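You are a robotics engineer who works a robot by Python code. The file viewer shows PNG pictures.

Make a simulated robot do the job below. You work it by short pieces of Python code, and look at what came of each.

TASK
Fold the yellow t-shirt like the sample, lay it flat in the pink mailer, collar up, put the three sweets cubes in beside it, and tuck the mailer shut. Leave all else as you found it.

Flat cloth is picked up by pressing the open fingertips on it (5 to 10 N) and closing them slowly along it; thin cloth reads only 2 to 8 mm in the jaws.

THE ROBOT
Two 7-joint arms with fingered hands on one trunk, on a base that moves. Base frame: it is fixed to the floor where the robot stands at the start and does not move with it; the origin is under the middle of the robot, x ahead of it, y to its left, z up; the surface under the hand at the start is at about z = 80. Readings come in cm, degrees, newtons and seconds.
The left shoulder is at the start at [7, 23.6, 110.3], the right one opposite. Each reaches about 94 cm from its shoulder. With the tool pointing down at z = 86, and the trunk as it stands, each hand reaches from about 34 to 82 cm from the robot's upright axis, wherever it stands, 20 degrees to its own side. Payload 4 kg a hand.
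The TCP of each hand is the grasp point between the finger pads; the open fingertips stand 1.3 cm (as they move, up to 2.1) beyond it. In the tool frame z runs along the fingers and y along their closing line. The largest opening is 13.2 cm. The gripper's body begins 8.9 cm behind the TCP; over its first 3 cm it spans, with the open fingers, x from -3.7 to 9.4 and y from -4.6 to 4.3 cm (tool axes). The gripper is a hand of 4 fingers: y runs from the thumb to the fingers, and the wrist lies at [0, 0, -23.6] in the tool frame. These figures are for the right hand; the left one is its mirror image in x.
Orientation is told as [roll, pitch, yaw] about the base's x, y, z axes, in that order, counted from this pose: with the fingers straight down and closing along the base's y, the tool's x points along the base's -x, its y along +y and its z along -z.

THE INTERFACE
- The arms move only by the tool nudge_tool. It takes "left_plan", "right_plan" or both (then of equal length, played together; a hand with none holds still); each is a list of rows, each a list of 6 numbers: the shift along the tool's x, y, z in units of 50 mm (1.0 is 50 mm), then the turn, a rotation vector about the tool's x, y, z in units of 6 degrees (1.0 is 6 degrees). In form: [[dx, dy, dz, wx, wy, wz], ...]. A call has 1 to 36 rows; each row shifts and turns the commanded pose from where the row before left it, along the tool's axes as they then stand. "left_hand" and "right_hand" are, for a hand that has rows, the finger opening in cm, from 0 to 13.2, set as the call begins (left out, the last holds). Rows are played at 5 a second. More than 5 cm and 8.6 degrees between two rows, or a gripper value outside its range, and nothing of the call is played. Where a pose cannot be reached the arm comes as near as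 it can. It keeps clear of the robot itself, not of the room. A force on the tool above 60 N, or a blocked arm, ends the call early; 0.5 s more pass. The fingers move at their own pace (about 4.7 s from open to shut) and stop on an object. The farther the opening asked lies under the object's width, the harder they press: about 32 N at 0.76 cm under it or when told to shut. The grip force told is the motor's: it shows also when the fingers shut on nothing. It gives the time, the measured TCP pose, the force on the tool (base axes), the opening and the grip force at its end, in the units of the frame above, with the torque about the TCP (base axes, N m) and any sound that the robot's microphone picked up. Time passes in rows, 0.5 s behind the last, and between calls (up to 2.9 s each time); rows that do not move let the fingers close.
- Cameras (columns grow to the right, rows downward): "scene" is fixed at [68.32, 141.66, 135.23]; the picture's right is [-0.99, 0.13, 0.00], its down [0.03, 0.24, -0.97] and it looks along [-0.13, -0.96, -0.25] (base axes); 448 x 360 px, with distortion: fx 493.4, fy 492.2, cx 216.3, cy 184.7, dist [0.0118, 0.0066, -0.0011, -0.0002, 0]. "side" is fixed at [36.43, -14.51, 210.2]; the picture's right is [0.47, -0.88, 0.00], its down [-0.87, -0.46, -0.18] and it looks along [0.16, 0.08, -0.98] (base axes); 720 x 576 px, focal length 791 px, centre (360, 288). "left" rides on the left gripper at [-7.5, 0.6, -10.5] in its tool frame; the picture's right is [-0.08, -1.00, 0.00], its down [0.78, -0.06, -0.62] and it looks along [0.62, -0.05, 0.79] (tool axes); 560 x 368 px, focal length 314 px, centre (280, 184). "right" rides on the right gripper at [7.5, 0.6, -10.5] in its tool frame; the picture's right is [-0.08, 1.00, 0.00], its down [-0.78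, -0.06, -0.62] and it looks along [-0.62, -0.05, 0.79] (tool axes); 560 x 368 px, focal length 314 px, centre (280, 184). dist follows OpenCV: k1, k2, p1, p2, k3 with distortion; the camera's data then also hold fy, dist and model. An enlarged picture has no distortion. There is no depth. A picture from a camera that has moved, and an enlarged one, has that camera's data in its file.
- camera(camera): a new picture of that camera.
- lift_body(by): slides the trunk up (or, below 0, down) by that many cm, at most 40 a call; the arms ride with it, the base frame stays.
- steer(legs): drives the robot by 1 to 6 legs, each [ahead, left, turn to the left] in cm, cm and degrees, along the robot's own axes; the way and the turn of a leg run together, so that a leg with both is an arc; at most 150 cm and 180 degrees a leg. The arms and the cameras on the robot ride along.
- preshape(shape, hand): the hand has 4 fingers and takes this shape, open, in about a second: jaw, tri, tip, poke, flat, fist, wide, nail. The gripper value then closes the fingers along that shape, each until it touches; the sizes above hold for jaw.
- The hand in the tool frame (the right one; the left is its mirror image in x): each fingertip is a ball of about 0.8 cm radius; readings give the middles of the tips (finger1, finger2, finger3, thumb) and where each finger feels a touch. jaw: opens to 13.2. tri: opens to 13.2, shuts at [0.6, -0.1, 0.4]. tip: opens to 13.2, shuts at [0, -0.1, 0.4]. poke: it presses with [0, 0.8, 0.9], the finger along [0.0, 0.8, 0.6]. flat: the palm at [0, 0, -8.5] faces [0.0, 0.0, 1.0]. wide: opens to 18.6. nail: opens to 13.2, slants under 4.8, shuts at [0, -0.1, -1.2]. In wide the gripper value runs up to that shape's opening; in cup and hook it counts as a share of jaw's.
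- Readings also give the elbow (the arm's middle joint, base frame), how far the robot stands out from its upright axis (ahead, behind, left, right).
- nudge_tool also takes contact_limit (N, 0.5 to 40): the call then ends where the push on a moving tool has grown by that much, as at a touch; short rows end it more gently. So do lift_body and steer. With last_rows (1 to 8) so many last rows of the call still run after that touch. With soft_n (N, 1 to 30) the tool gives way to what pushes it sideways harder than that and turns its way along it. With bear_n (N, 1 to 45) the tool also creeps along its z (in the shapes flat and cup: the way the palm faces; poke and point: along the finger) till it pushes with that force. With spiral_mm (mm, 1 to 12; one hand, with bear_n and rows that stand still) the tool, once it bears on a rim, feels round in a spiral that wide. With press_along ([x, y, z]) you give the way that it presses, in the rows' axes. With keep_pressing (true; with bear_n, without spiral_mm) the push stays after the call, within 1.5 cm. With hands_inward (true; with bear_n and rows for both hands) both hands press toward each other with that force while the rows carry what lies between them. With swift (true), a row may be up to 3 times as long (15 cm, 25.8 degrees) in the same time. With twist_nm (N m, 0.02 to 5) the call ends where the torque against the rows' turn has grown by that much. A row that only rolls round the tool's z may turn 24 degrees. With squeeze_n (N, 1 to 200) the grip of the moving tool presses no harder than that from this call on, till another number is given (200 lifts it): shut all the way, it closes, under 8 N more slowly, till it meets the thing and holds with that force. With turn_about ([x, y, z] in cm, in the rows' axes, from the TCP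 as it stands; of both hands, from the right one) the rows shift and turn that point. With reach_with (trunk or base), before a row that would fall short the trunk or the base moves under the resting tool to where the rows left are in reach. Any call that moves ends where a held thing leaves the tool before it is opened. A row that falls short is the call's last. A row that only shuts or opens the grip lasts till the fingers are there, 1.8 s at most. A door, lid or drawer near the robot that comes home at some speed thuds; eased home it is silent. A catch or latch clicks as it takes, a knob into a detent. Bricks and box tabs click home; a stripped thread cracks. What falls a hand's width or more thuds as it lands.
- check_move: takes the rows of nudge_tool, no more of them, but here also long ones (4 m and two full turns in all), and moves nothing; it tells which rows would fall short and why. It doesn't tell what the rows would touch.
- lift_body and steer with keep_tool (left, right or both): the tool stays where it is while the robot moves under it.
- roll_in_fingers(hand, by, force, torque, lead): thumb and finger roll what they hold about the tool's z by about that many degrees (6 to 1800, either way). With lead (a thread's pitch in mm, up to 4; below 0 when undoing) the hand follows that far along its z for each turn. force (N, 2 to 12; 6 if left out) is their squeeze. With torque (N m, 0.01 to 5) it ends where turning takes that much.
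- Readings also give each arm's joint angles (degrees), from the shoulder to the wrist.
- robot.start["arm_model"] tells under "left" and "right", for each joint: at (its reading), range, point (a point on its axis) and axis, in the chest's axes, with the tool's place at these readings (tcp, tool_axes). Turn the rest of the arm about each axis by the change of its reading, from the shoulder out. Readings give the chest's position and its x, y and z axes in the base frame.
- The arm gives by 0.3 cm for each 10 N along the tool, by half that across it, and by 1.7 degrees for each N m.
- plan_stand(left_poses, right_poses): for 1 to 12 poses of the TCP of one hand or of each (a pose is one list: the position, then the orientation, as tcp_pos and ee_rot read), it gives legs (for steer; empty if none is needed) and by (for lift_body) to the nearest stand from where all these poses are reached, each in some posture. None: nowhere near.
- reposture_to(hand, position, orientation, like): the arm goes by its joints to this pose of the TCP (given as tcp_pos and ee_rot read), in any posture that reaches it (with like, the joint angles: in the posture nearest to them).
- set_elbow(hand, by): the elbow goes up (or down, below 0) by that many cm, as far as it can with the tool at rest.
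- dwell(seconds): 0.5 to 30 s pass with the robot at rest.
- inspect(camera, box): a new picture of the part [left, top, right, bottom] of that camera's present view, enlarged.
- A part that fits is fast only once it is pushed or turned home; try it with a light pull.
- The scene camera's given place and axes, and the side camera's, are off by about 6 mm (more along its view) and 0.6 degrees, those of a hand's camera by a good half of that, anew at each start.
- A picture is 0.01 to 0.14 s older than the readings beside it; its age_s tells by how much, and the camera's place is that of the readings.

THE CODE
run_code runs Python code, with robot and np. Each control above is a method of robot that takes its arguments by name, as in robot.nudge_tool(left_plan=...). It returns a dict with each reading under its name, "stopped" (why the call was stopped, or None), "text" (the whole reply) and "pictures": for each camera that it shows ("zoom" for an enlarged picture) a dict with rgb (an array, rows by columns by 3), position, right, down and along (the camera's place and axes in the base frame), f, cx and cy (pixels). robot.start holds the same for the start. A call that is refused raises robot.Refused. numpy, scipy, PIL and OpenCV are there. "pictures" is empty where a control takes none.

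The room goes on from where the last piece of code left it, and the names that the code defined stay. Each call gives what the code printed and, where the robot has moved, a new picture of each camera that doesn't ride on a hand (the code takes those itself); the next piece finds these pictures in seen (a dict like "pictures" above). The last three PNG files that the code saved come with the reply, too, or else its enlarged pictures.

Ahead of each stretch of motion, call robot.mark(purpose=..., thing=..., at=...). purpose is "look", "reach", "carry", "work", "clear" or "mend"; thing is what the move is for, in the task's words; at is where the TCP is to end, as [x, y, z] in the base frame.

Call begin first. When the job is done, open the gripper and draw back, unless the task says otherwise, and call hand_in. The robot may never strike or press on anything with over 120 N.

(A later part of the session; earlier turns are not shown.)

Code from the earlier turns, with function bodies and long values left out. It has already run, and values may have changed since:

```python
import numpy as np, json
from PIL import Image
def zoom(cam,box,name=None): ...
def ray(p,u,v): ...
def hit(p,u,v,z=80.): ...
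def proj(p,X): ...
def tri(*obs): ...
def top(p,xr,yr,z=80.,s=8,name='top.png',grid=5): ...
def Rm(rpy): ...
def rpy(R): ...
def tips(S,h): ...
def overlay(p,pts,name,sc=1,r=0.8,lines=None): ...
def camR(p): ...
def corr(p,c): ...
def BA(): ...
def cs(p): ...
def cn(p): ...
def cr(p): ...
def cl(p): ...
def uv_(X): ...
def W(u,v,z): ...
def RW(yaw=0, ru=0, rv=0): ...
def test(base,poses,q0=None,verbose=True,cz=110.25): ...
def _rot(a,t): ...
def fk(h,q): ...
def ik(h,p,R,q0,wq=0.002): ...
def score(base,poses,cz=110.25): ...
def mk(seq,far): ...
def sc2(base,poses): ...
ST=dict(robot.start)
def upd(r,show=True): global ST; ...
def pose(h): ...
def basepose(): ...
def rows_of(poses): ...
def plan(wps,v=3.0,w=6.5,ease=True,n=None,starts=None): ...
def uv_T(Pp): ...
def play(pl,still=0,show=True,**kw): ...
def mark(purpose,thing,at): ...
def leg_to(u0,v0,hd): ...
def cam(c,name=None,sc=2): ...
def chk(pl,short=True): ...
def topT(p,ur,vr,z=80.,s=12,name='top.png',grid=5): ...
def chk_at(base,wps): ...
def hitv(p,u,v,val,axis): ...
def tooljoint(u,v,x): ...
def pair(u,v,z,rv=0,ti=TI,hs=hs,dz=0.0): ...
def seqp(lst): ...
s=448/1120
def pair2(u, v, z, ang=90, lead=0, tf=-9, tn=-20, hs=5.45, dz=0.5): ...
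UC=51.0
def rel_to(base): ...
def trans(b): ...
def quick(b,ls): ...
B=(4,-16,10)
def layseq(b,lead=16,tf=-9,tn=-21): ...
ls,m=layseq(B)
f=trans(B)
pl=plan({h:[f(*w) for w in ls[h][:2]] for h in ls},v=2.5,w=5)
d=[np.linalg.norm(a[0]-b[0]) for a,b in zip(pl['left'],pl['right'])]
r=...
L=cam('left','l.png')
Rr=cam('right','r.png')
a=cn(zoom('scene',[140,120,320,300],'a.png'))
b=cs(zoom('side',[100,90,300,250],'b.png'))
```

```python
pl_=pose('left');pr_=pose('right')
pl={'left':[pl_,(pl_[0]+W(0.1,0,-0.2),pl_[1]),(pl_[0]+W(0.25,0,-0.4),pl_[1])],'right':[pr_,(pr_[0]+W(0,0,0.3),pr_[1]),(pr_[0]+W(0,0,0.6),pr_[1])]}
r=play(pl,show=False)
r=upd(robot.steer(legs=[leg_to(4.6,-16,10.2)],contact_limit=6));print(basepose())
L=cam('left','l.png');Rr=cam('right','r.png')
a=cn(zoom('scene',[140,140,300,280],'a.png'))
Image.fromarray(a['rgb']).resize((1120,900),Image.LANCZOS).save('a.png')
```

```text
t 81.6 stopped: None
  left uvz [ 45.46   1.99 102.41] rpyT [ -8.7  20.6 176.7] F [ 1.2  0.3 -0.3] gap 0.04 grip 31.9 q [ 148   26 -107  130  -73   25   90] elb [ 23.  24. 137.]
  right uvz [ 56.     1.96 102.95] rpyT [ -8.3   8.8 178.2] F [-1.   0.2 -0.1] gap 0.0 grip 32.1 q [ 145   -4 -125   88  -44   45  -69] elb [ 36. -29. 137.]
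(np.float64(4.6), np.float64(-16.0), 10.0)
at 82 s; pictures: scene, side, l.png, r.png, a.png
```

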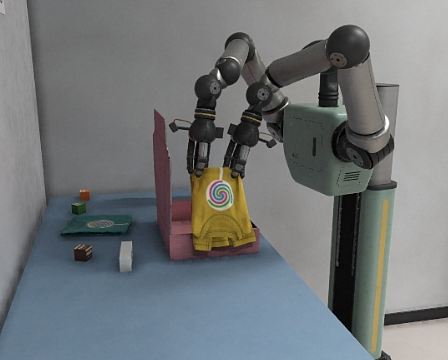

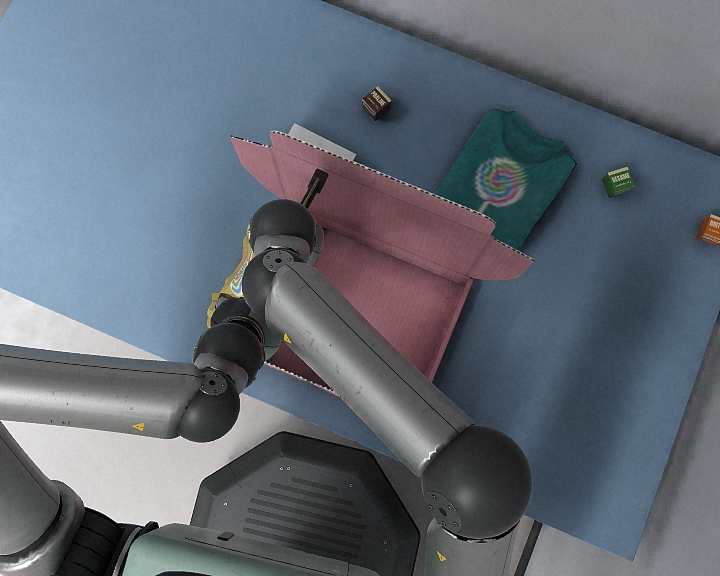

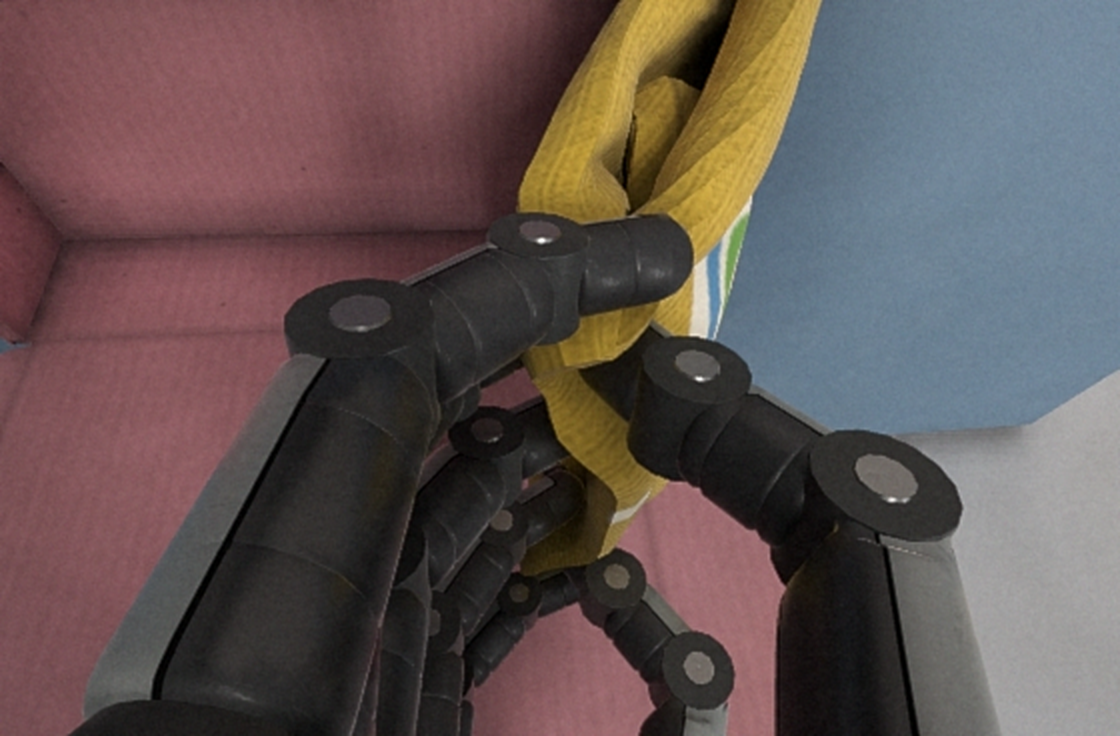

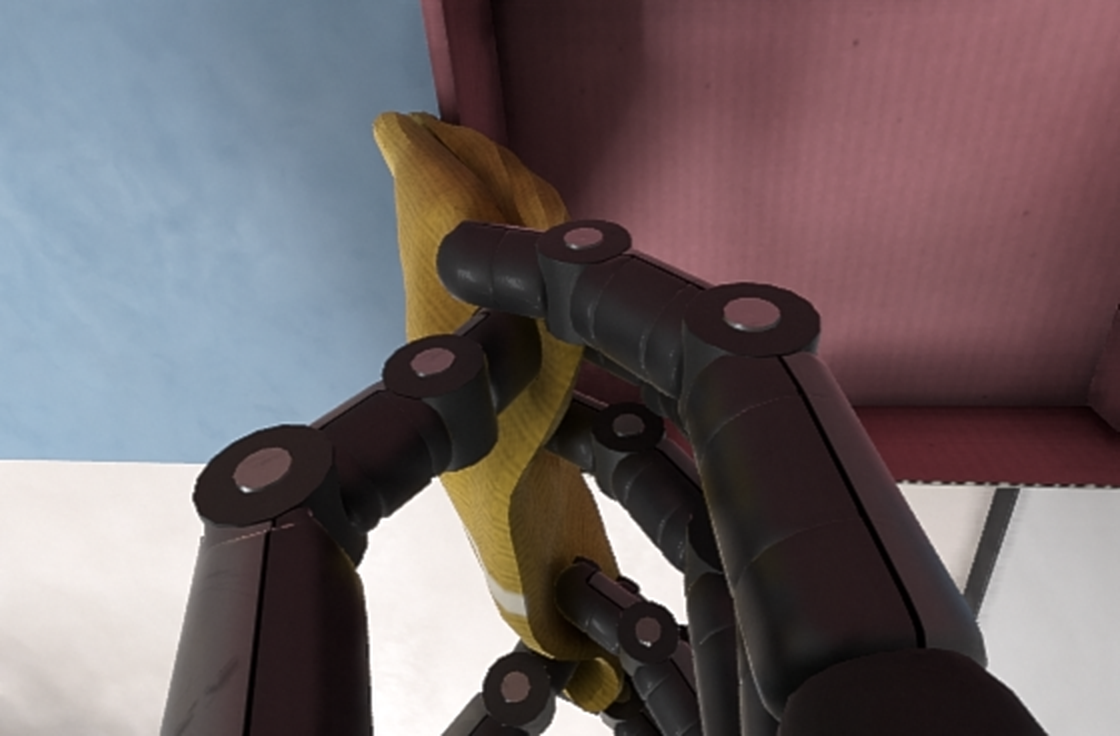

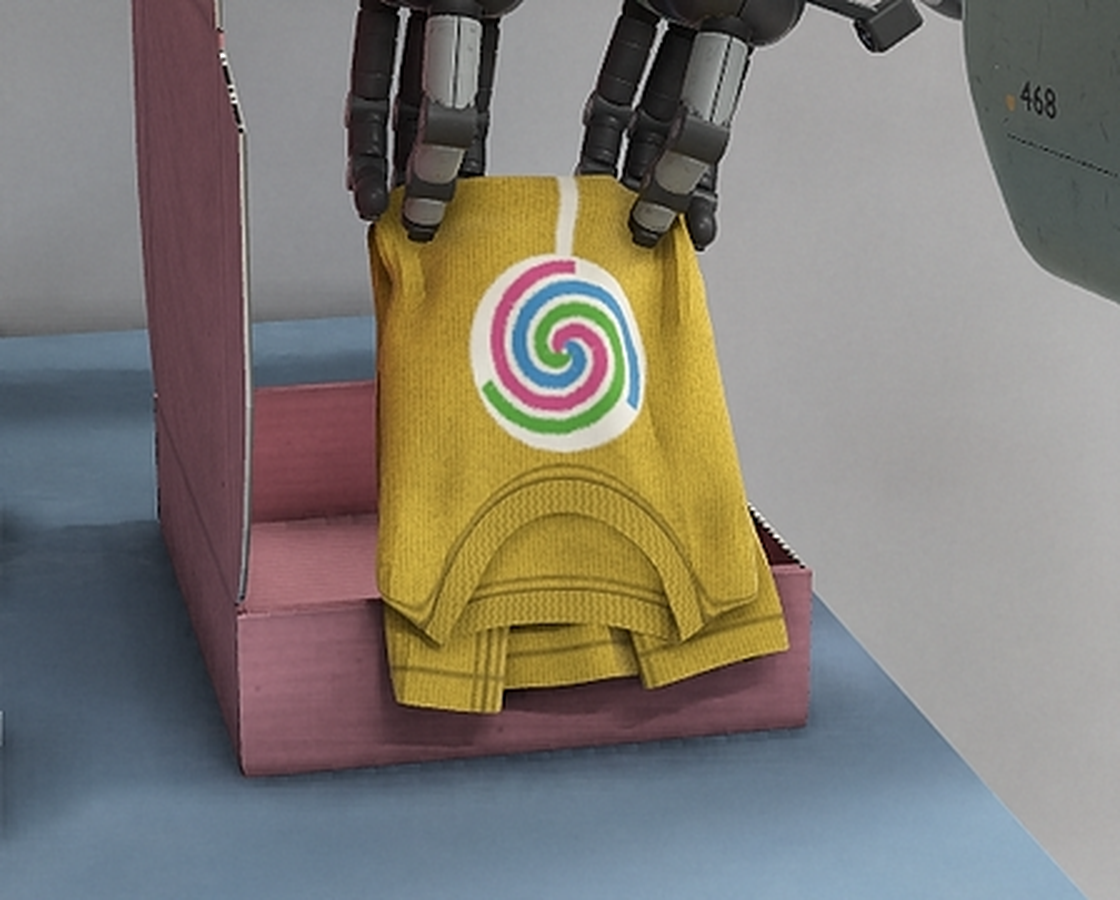

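```python
UC=51.1
def P2(v,z,lead,dz=-0.3,tf=-9,tn=-21,u=None): return pair2(UC if u is None else u,v,z,90,lead,tf,tn,hs=5.35,dz=dz)
pl=plan(seqp([P2(-2.5,100,7),P2(-7.5,95.5,5)]),v=1.3)
r=chk(pl)
r=play(pl,still=1,contact_limit=6) if False else play(pl,still=1)
L=cam('left','l.png');Rr=cam('right','r.png')
a=cn(zoom('scene',[140,140,300,280],'a.png'))
Image.fromarray(a['rgb']).resize((1120,900),Image.LANCZOS).save('a.png')
```

```text
check: ['every row is in reach']
t 84.3 stopped: None
  left uvz [45.83 -7.65 95.18] rpyT [ -5.6  21.  177.8] F [ 1.8 -0.1  0.1] gap 0.04 grip 32.1 q [ 138   10 -105  128  -67   15  106] elb [ 30.  16. 136.]
  right uvz [56.49 -7.57 95.48] rpyT [ -5.5   8.9 179.2] F [-1.7  0.2 -0.1] gap 0.0 grip 32.1 q [ 141    8 -128  104  -46   32  -73] elb [ 39. -36. 136.]
   ["left joints allow a turn about the tool's z of: [280.0, -70.0]", "right joints allow a turn about the tool's z of: [250.0, -110.0]"]
at 84 s; pictures: scene, side, l.png, r.png, a.png
```

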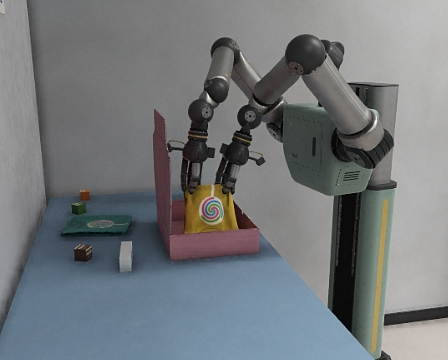

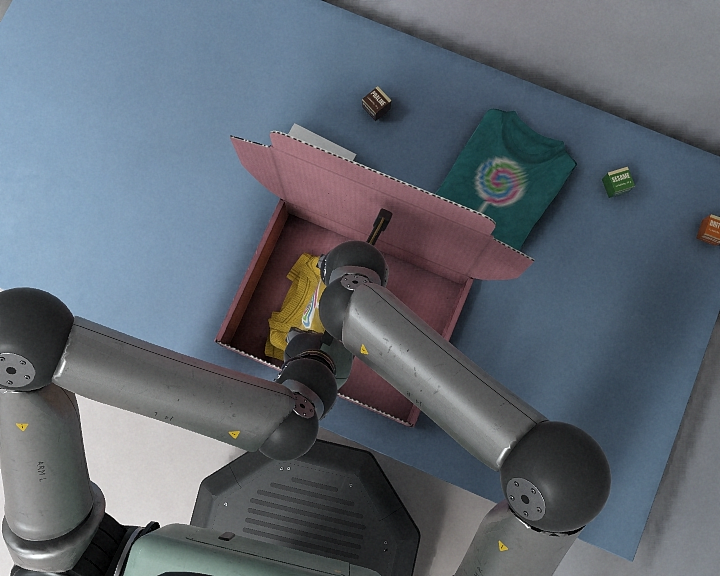

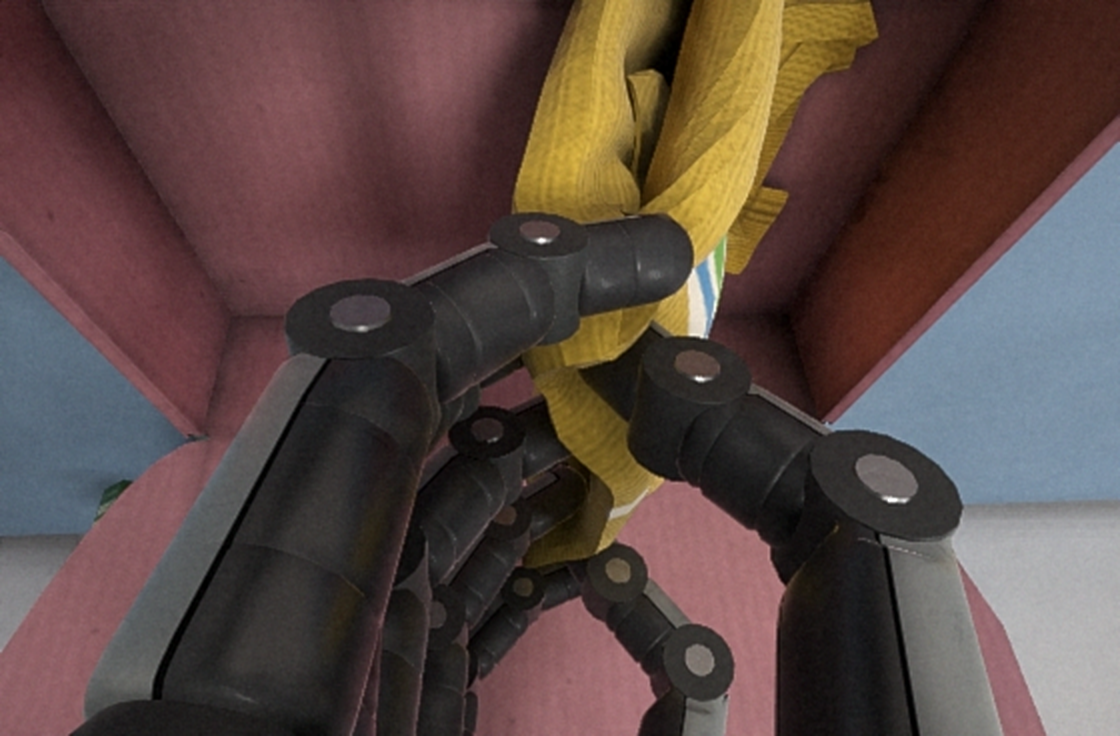

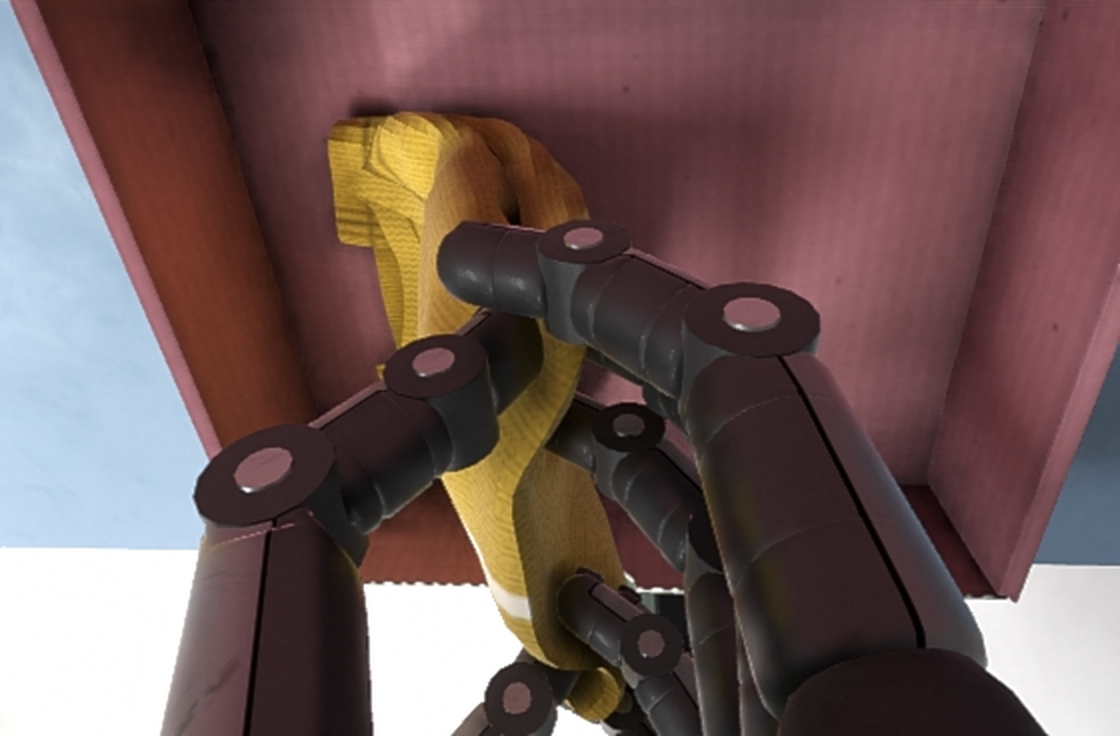

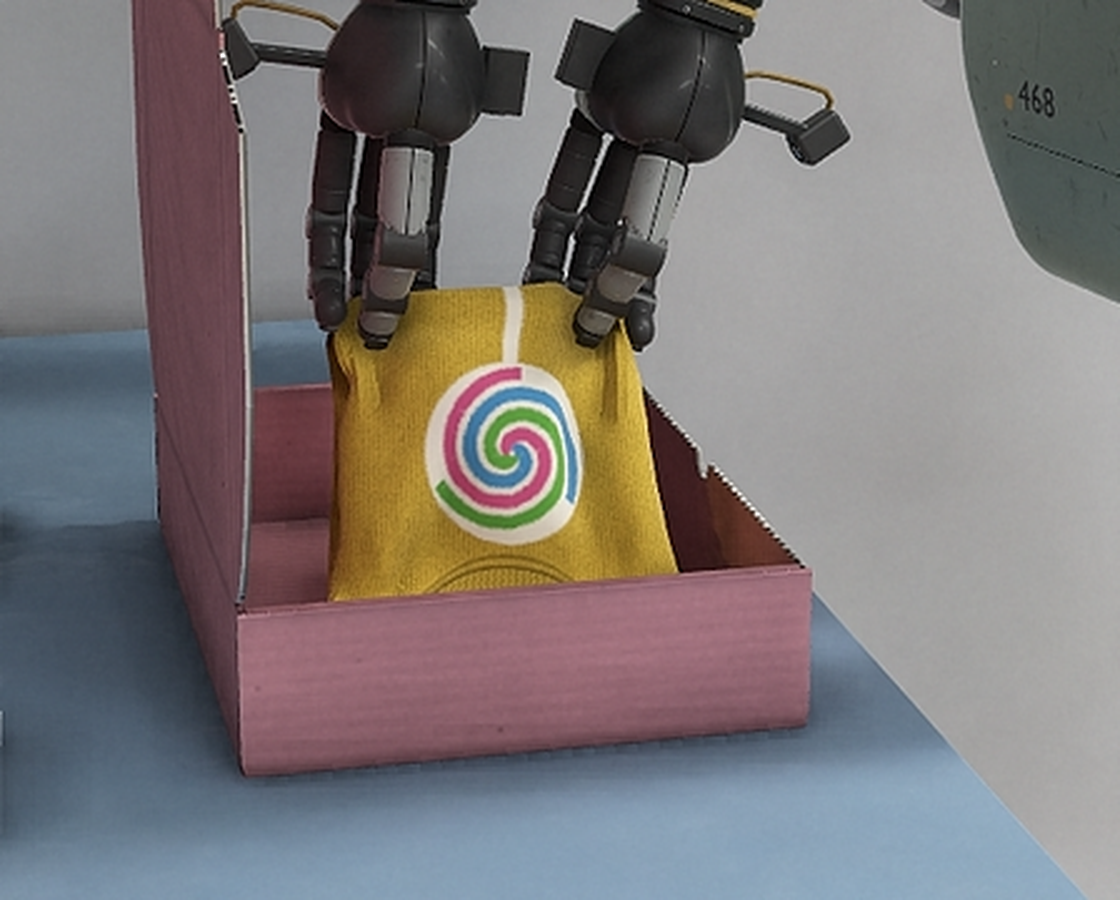

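```python
b=cs(zoom('side',[215,215,375,375])); topT(b,(36,68),(-14,14),z=81,s=26,name='top.png',grid=2)
c=cr(zoom('right',[140,40,300,200],'c.png'))
d=cl(zoom('left',[330,0,480,150],'d.png'))
for n,q in dict(hemfar=(330,130),flapfar=(338,243),hemnear=(377,368)).items(): print(n,uv_(hit(Rr,q[0]/2,q[1]/2,80.8)))
for n,q in dict(a=(876,38),b=(787,192),c=(740,274),wallfloor=(790,315),wf2=(230,317)).items(): print(n,uv_(hit(L,q[0]/2,q[1]/2,80.6)))
print('wall floor R',uv_(hit(Rr,230/2,115/2,80.4)),uv_(hit(Rr,928/2,485/2,80.4)))
```

```text
hemfar [59.13  3.39 80.8 ]
flapfar [54.3  4.3 80.8]
hemnear [47.74  3.92 80.8 ]
a [47.74  5.03 80.6 ]
b [55.3   4.62 80.6 ]
c [61.35  4.31 80.6 ]
wallfloor [65.3   8.77 80.6 ]
wf2 [ 65.01 -24.01  80.6 ]
wall floor R [59.94  7.86 80.4 ] [ 40.19 -23.86  80.4 ]
at 84 s; pictures: top.png, c.png, d.png
```

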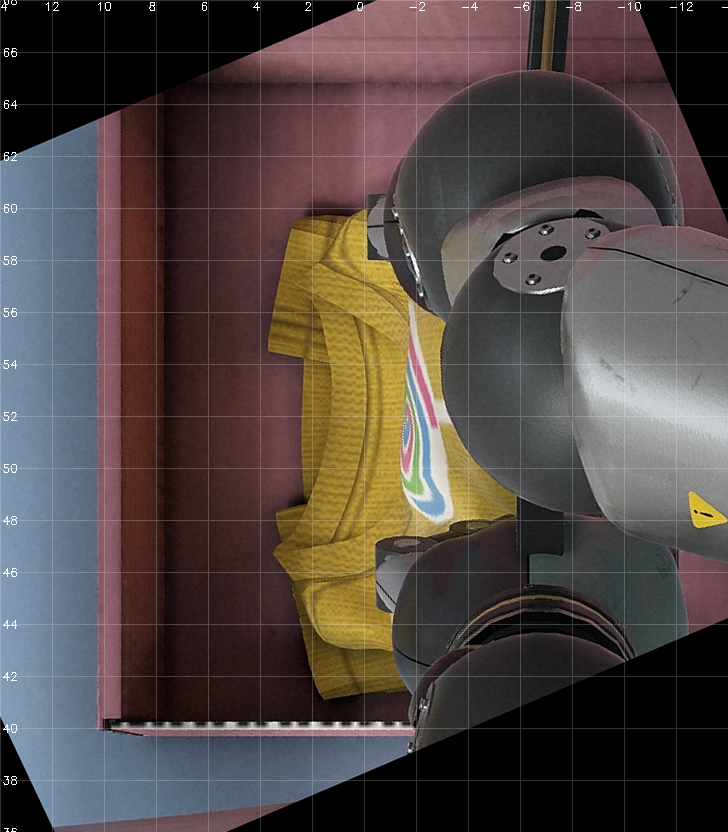

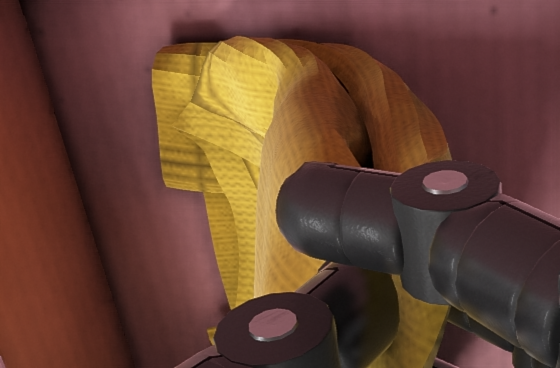

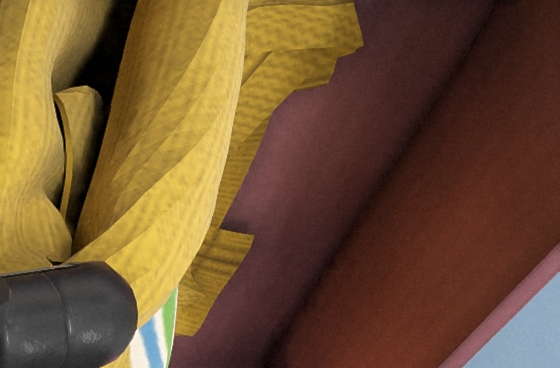

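```python
mark('carry','yellow t-shirt',W(UC,-15.3,84))
pl=plan(seqp([P2(-11.2,91.3,6,dz=0),P2(-13.9,87.4,8,dz=.2),P2(-15.4,84.0,8,dz=.4)]),v=1.3)
r=chk(pl)
if 'every row' in r['text']:
    r=play(pl,contact_limit=5)
L=cam('left','l.png');Rr=cam('right','r.png')
b=cs(zoom('side',[215,215,455,430])); topT(b,(36,68),(-28,12),z=82,s=22,name='top.png',grid=2)
```

```text
check: ['every row is in reach']
t 90.5 stopped: None
  left uvz [ 45.72 -15.54  84.4 ] rpyT [ -8.   20.7 177.1] F [ 3.1  0.2 -0.6] gap 0.04 grip 32.0 q [ 128  -11 -110  118  -65    5  115] elb [ 36.   4. 130.]
  right uvz [ 56.45 -15.65  84.02] rpyT [ -7.6   8.9 179. ] F [-2.8 -0.3  0.7] gap 0.0 grip 31.4 q [ 126   23 -127  116  -51   10  -80] elb [ 45. -44. 128.]
   ["left joints allow a turn about the tool's z of: [90.0, -60.0]", "right joints allow a turn about the tool's z of: [260.0, -100.0]"]
at 90 s; pictures: scene, side, l.png, r.png, top.png
```

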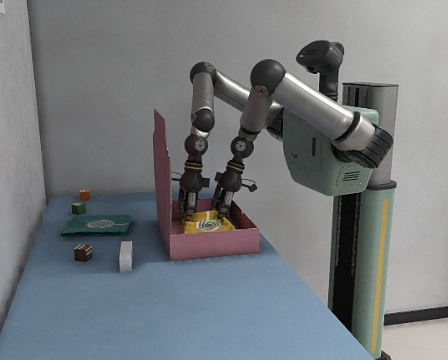

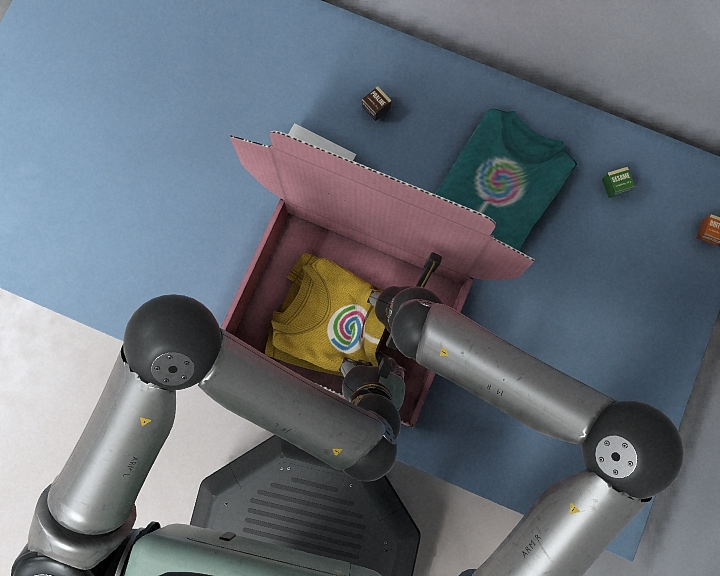

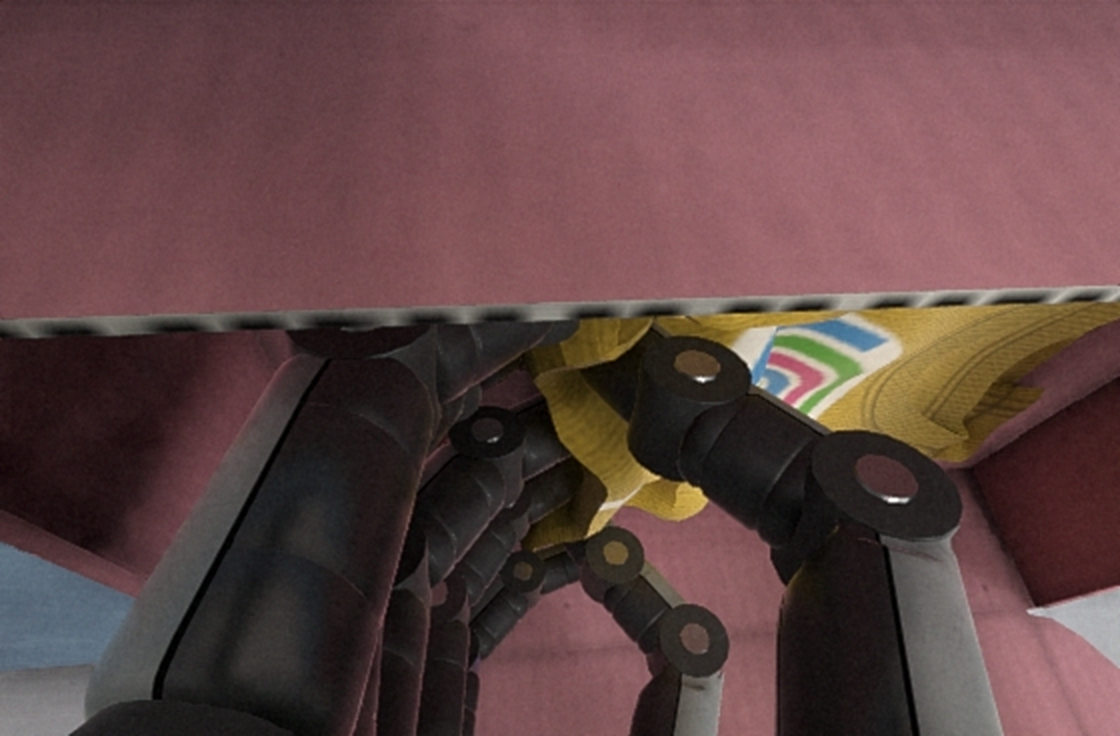

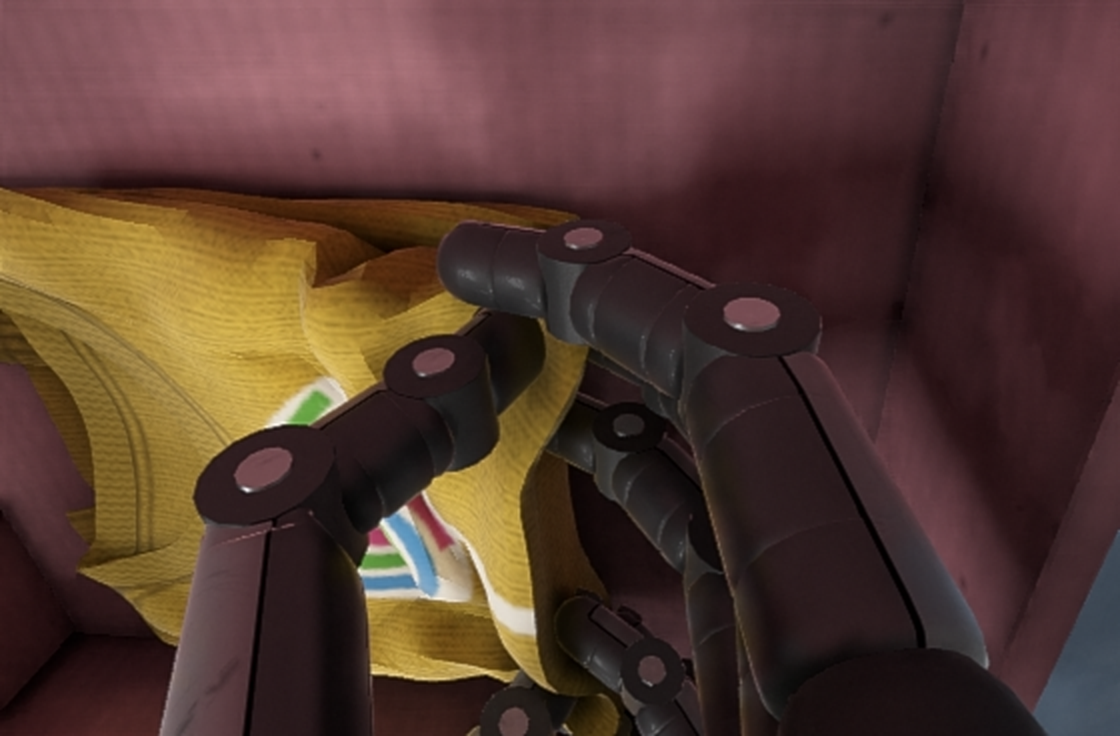

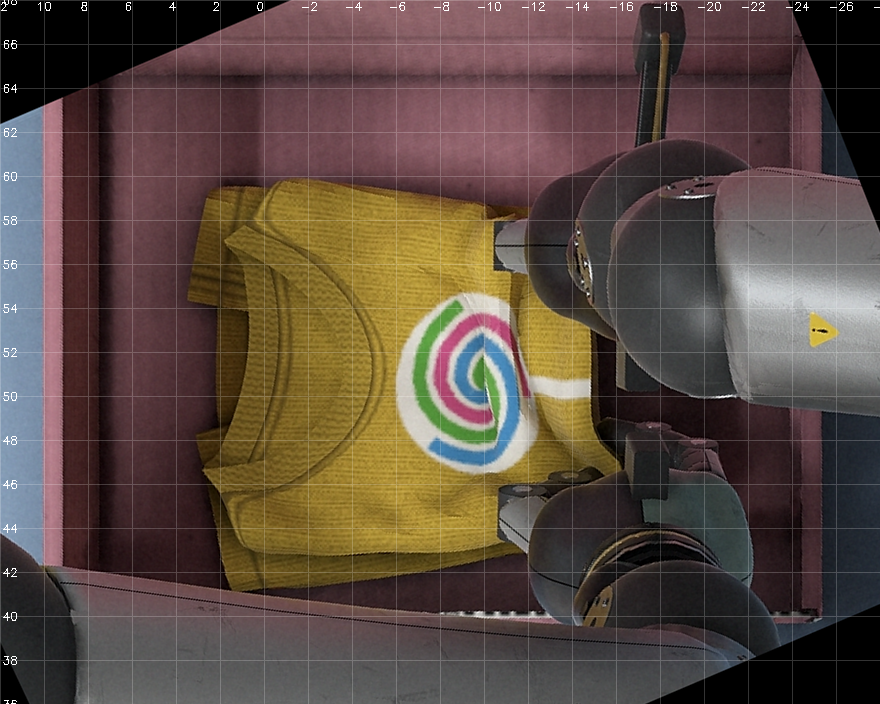

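```python
r=robot.camera(camera='scene'); upd(r) if 'left_tcp_pos' in r else print(r['text'][:300])
print({h:uv_(pose(h)[0]) for h in('left','right')},basepose())
a=cn(zoom('scene',[160,180,270,268],'a.png'))
Image.fromarray(a['rgb']).resize((1120,900),Image.LANCZOS).save('a.png')
pl=plan(seqp([P2(-17.0,83.9,8,dz=.4)]),n=3,ease=False)
r=chk({h:pl[h]+[P2(-16.5,89,6,dz=.4)[h],P2(-14,95,4,dz=.4)[h]] for h in pl})
```

```text
taken
{'left': array([ 45.72, -15.54,  84.4 ]), 'right': array([ 56.45, -15.65,  84.02])} (np.float64(4.6), np.float64(-16.0), 10.0)
check: ['every row is in reach']
at 90 s; pictures: scene, side, a.png
```

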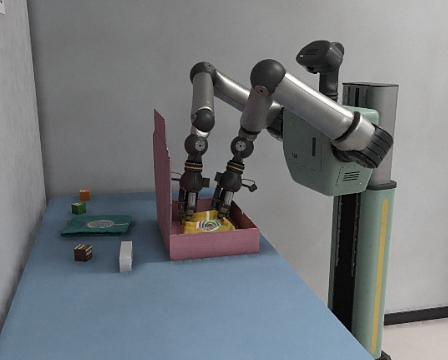

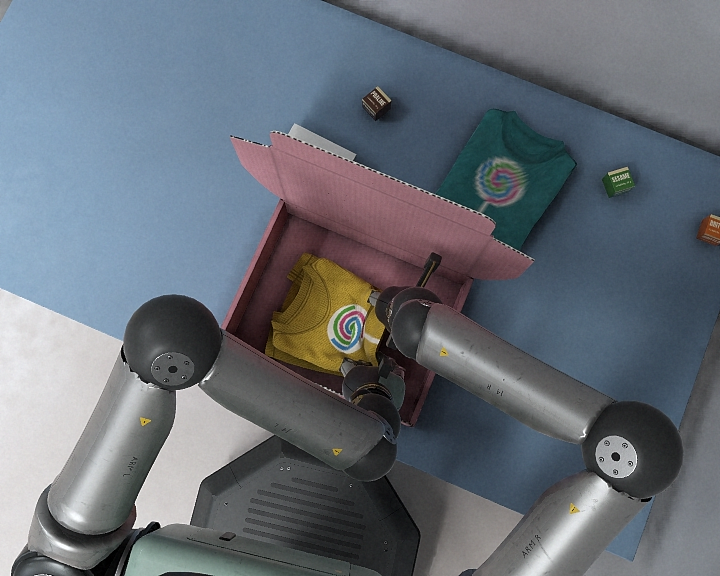

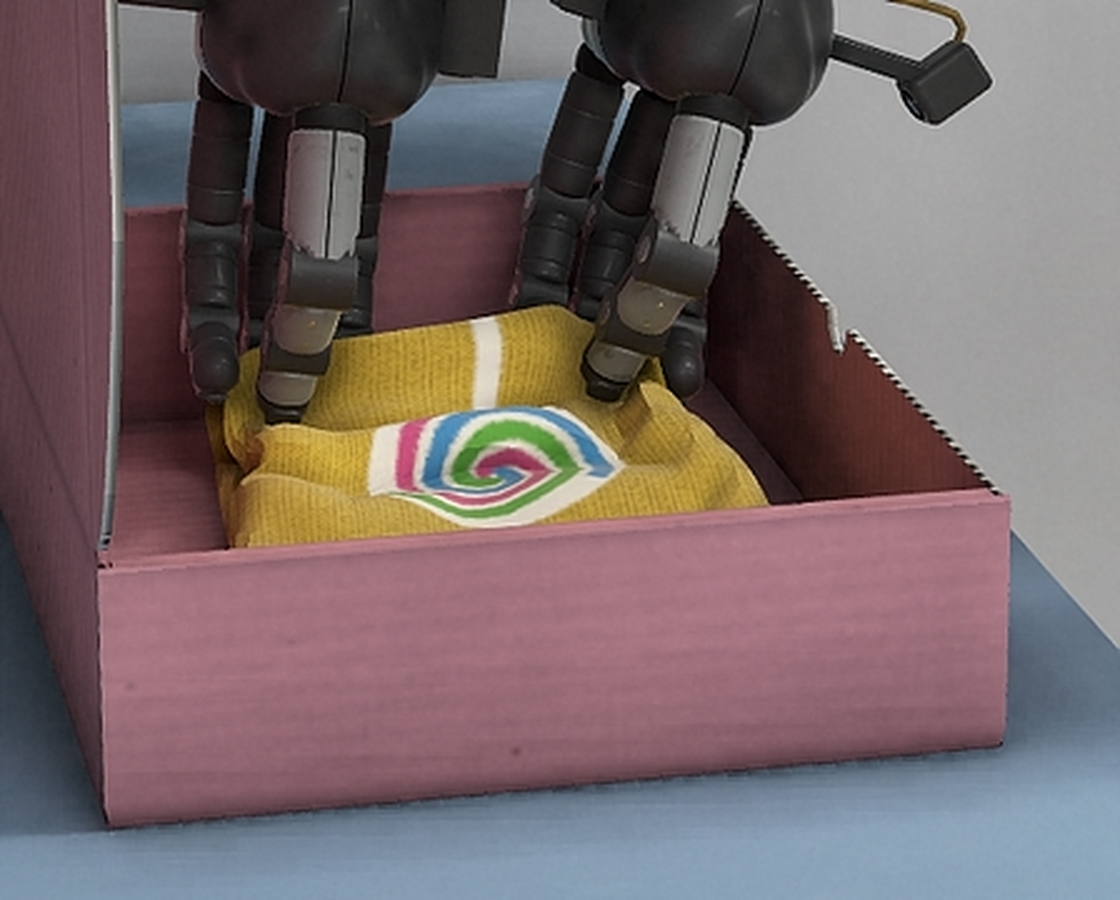

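```python
mark('carry','yellow t-shirt',W(UC,-17.1,83.9))
pl=plan(seqp([P2(-17.1,83.9,8,dz=.4)]),n=3,ease=False)
r=play(pl,contact_limit=5)
Rr=cam('right','r.png')
a=cn(zoom('scene',[160,180,270,268],'a.png'))
Image.fromarray(a['rgb']).resize((1120,900),Image.LANCZOS).save('a.png')
b=cs(zoom('side',[215,215,455,430])); topT(b,(36,68),(-28,12),z=82,s=22,name='top.png',grid=2)
```

```text
t 91.6 stopped: None
  left uvz [ 45.72 -17.09  84.29] rpyT [ -8.7  20.6 176.7] F [ 2.5  0.3 -0.7] gap 0.04 grip 32.5 q [ 128  -14 -110  115  -65    6  115] elb [ 36.   2. 130.]
  right uvz [ 56.39 -17.02  83.89] rpyT [ -8.2   8.8 178.4] F [-2.1 -0.1  0.5] gap 0.0 grip 32.2 q [ 126   26 -128  118  -50   10  -81] elb [ 44. -46. 128.]
   ["left joints allow a turn about the tool's z of: [50.0, -60.0]", "right joints allow a turn about the tool's z of: [260.0, -90.0]"]
at 92 s; pictures: scene, side, r.png, a.png, top.png
```

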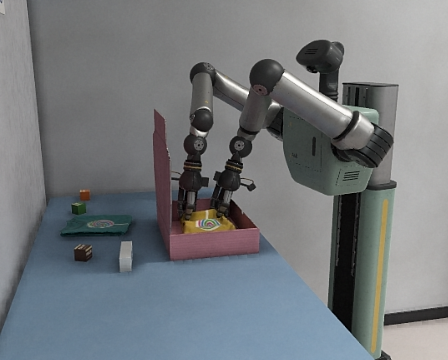

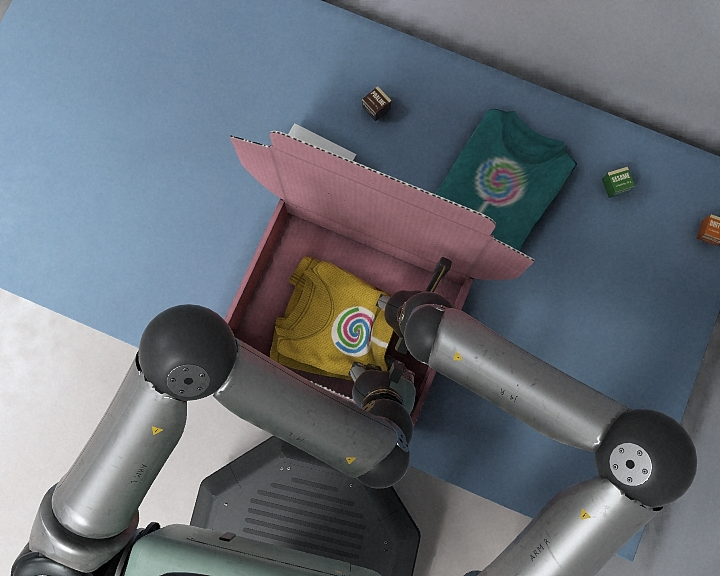

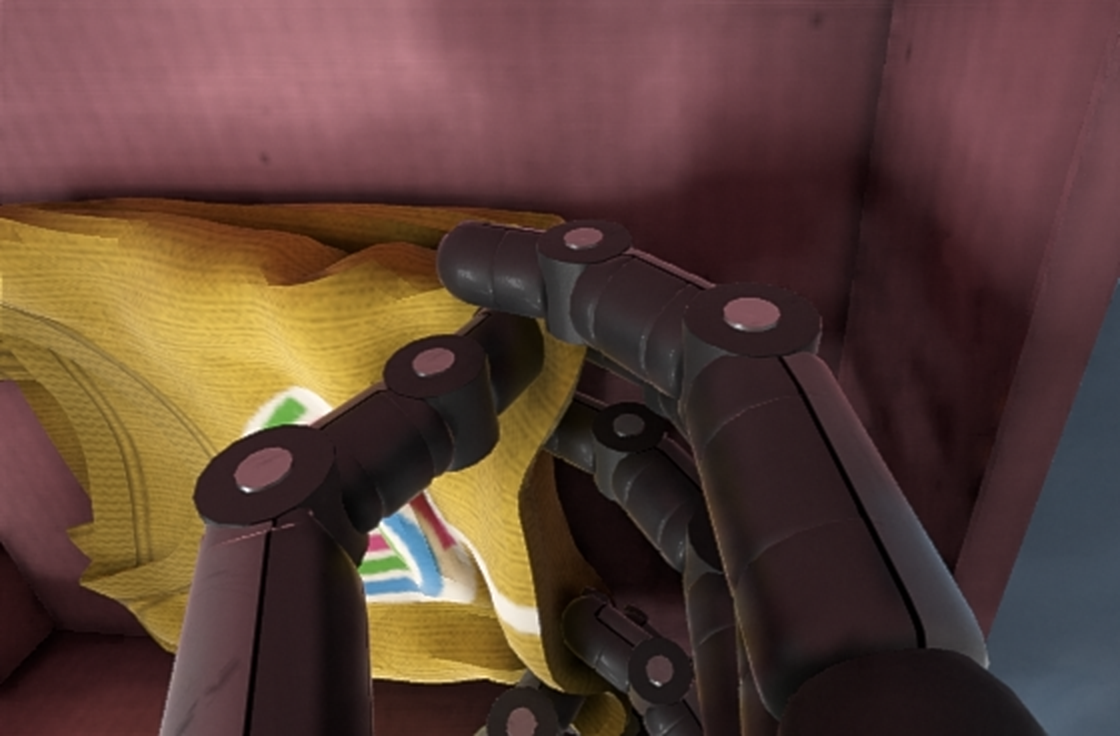

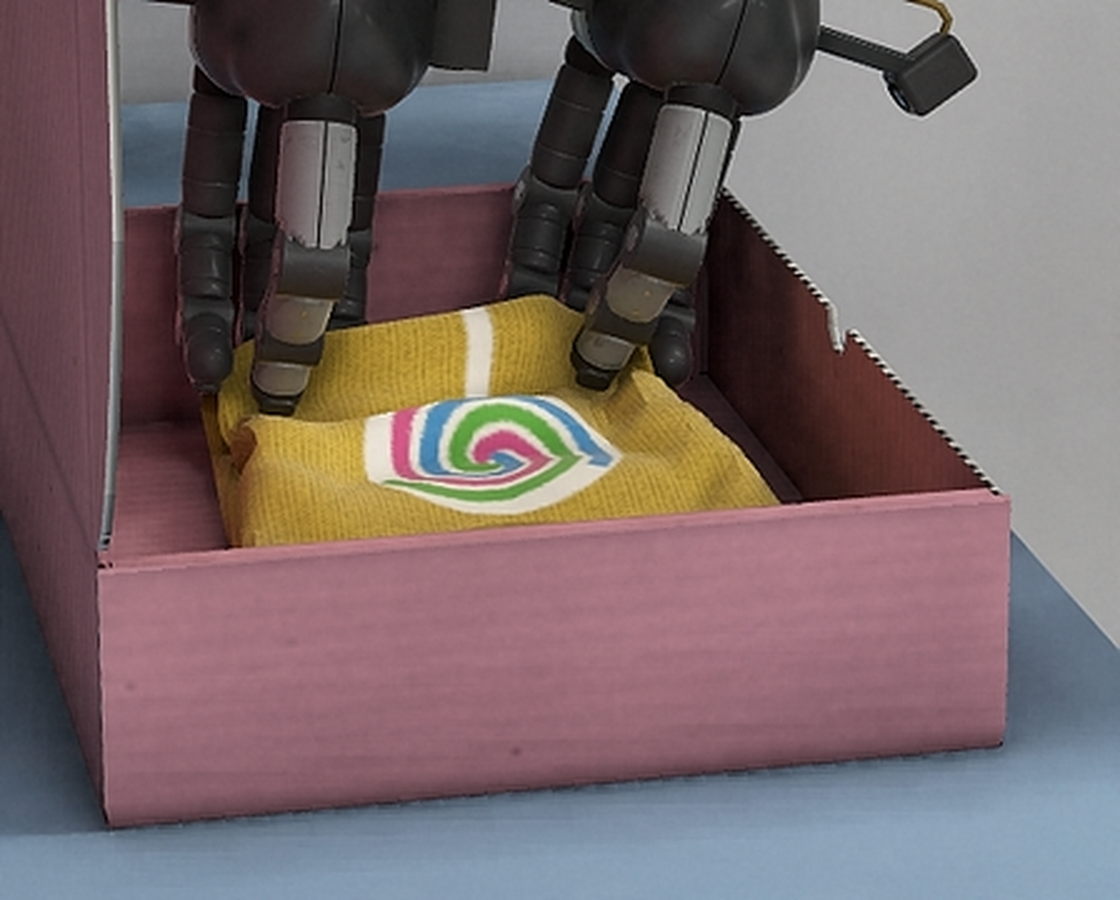

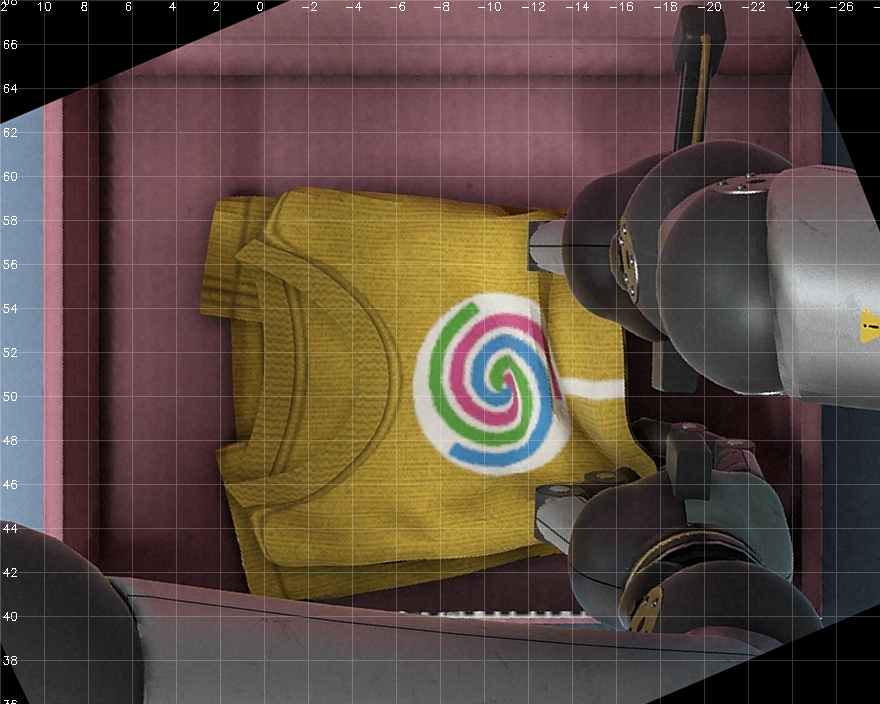

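```python
mark('clear','yellow t-shirt',W(UC,-17,96))
out=seqp([P2(-18.0,84.8,6,dz=.4),P2(-18.9,86.3,3,dz=.4),P2(-18.5,90,1,dz=.4,u=50.8),P2(-16,96,0,dz=.4,u=50)])
pl=plan(out,v=1.6)
r=chk(pl)
if 'every row' in r['text']:
    r=upd(robot.nudge_tool(left_plan=[[0]*6]*3,right_plan=[[0]*6]*3,left_hand=2.8,right_hand=2.8))
    print(ST['left_fingertips'],ST['right_fingertips'])
    r=play(plan(out,v=1.6))
    L=cam('left','l.png');Rr=cam('right','r.png')
    a=cn(zoom('scene',[160,180,270,268],'a.png'))
    Image.fromarray(a['rgb']).resize((1120,900),Image.LANCZOS).save('a.png')
```

```text
check: ['every row is in reach']
t 94.0 stopped: None
  left uvz [ 45.79 -16.9   84.31] rpyT [ -8.6  20.7 176.9] F [-0.3 -0.2  0.1] gap 2.22 grip 1.0 q [ 128  -14 -110  115  -65    6  115] elb [ 36.   2. 130.]
  right uvz [ 56.46 -16.85  83.93] rpyT [ -8.2   8.8 178.3] F [-0.1 -0.1 -0.1] gap 2.85 grip 0.1 q [ 126   26 -128  118  -50   10  -81] elb [ 44. -46. 128.]
   ['left_mean force: [0.36, 0.32, -0.09]', 'right_mean force: [-0.31, -0.2, 0.09]', "left joints allow a turn about the tool's z of: [60.0, -60.0]", "right joints allow a turn about the tool's z of: [260.0, -90.0]"]
[[-2.44, 2.0, 0.46], [-0.06, 1.91, 0.44], [2.34, 1.87, 0.49], [-0.08, -1.77, 0.3]] [[2.31, 2.18, 0.52], [-0.01, 2.16, 0.57], [-2.35, 2.15, 0.48], [-0.05, -2.45, 0.4]]
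t 96.8 stopped: None
  left uvz [ 44.62 -16.02  96.41] rpyT [ -0.5  21.1 179.9] F [ 0.1 -0.3 -0.2] gap 2.73 grip 0.1 q [137   2 -98 121 -68  17 112] elb [ 32.  11. 135.]
  right uvz [ 55.3  -16.02  96.04] rpyT [  -0.4    9.  -179.8] F [ 0.2 -0.1 -0.2] gap 2.85 grip 0.0 q [ 137   21 -118  112  -66   28  -82] elb [ 41. -43. 134.]
   ["left joints allow a turn about the tool's z of: [290.0, -60.0]", "right joints allow a turn about the tool's z of: [250.0, -100.0]"]
at 97 s; pictures: scene, side, l.png, r.png, a.png
```

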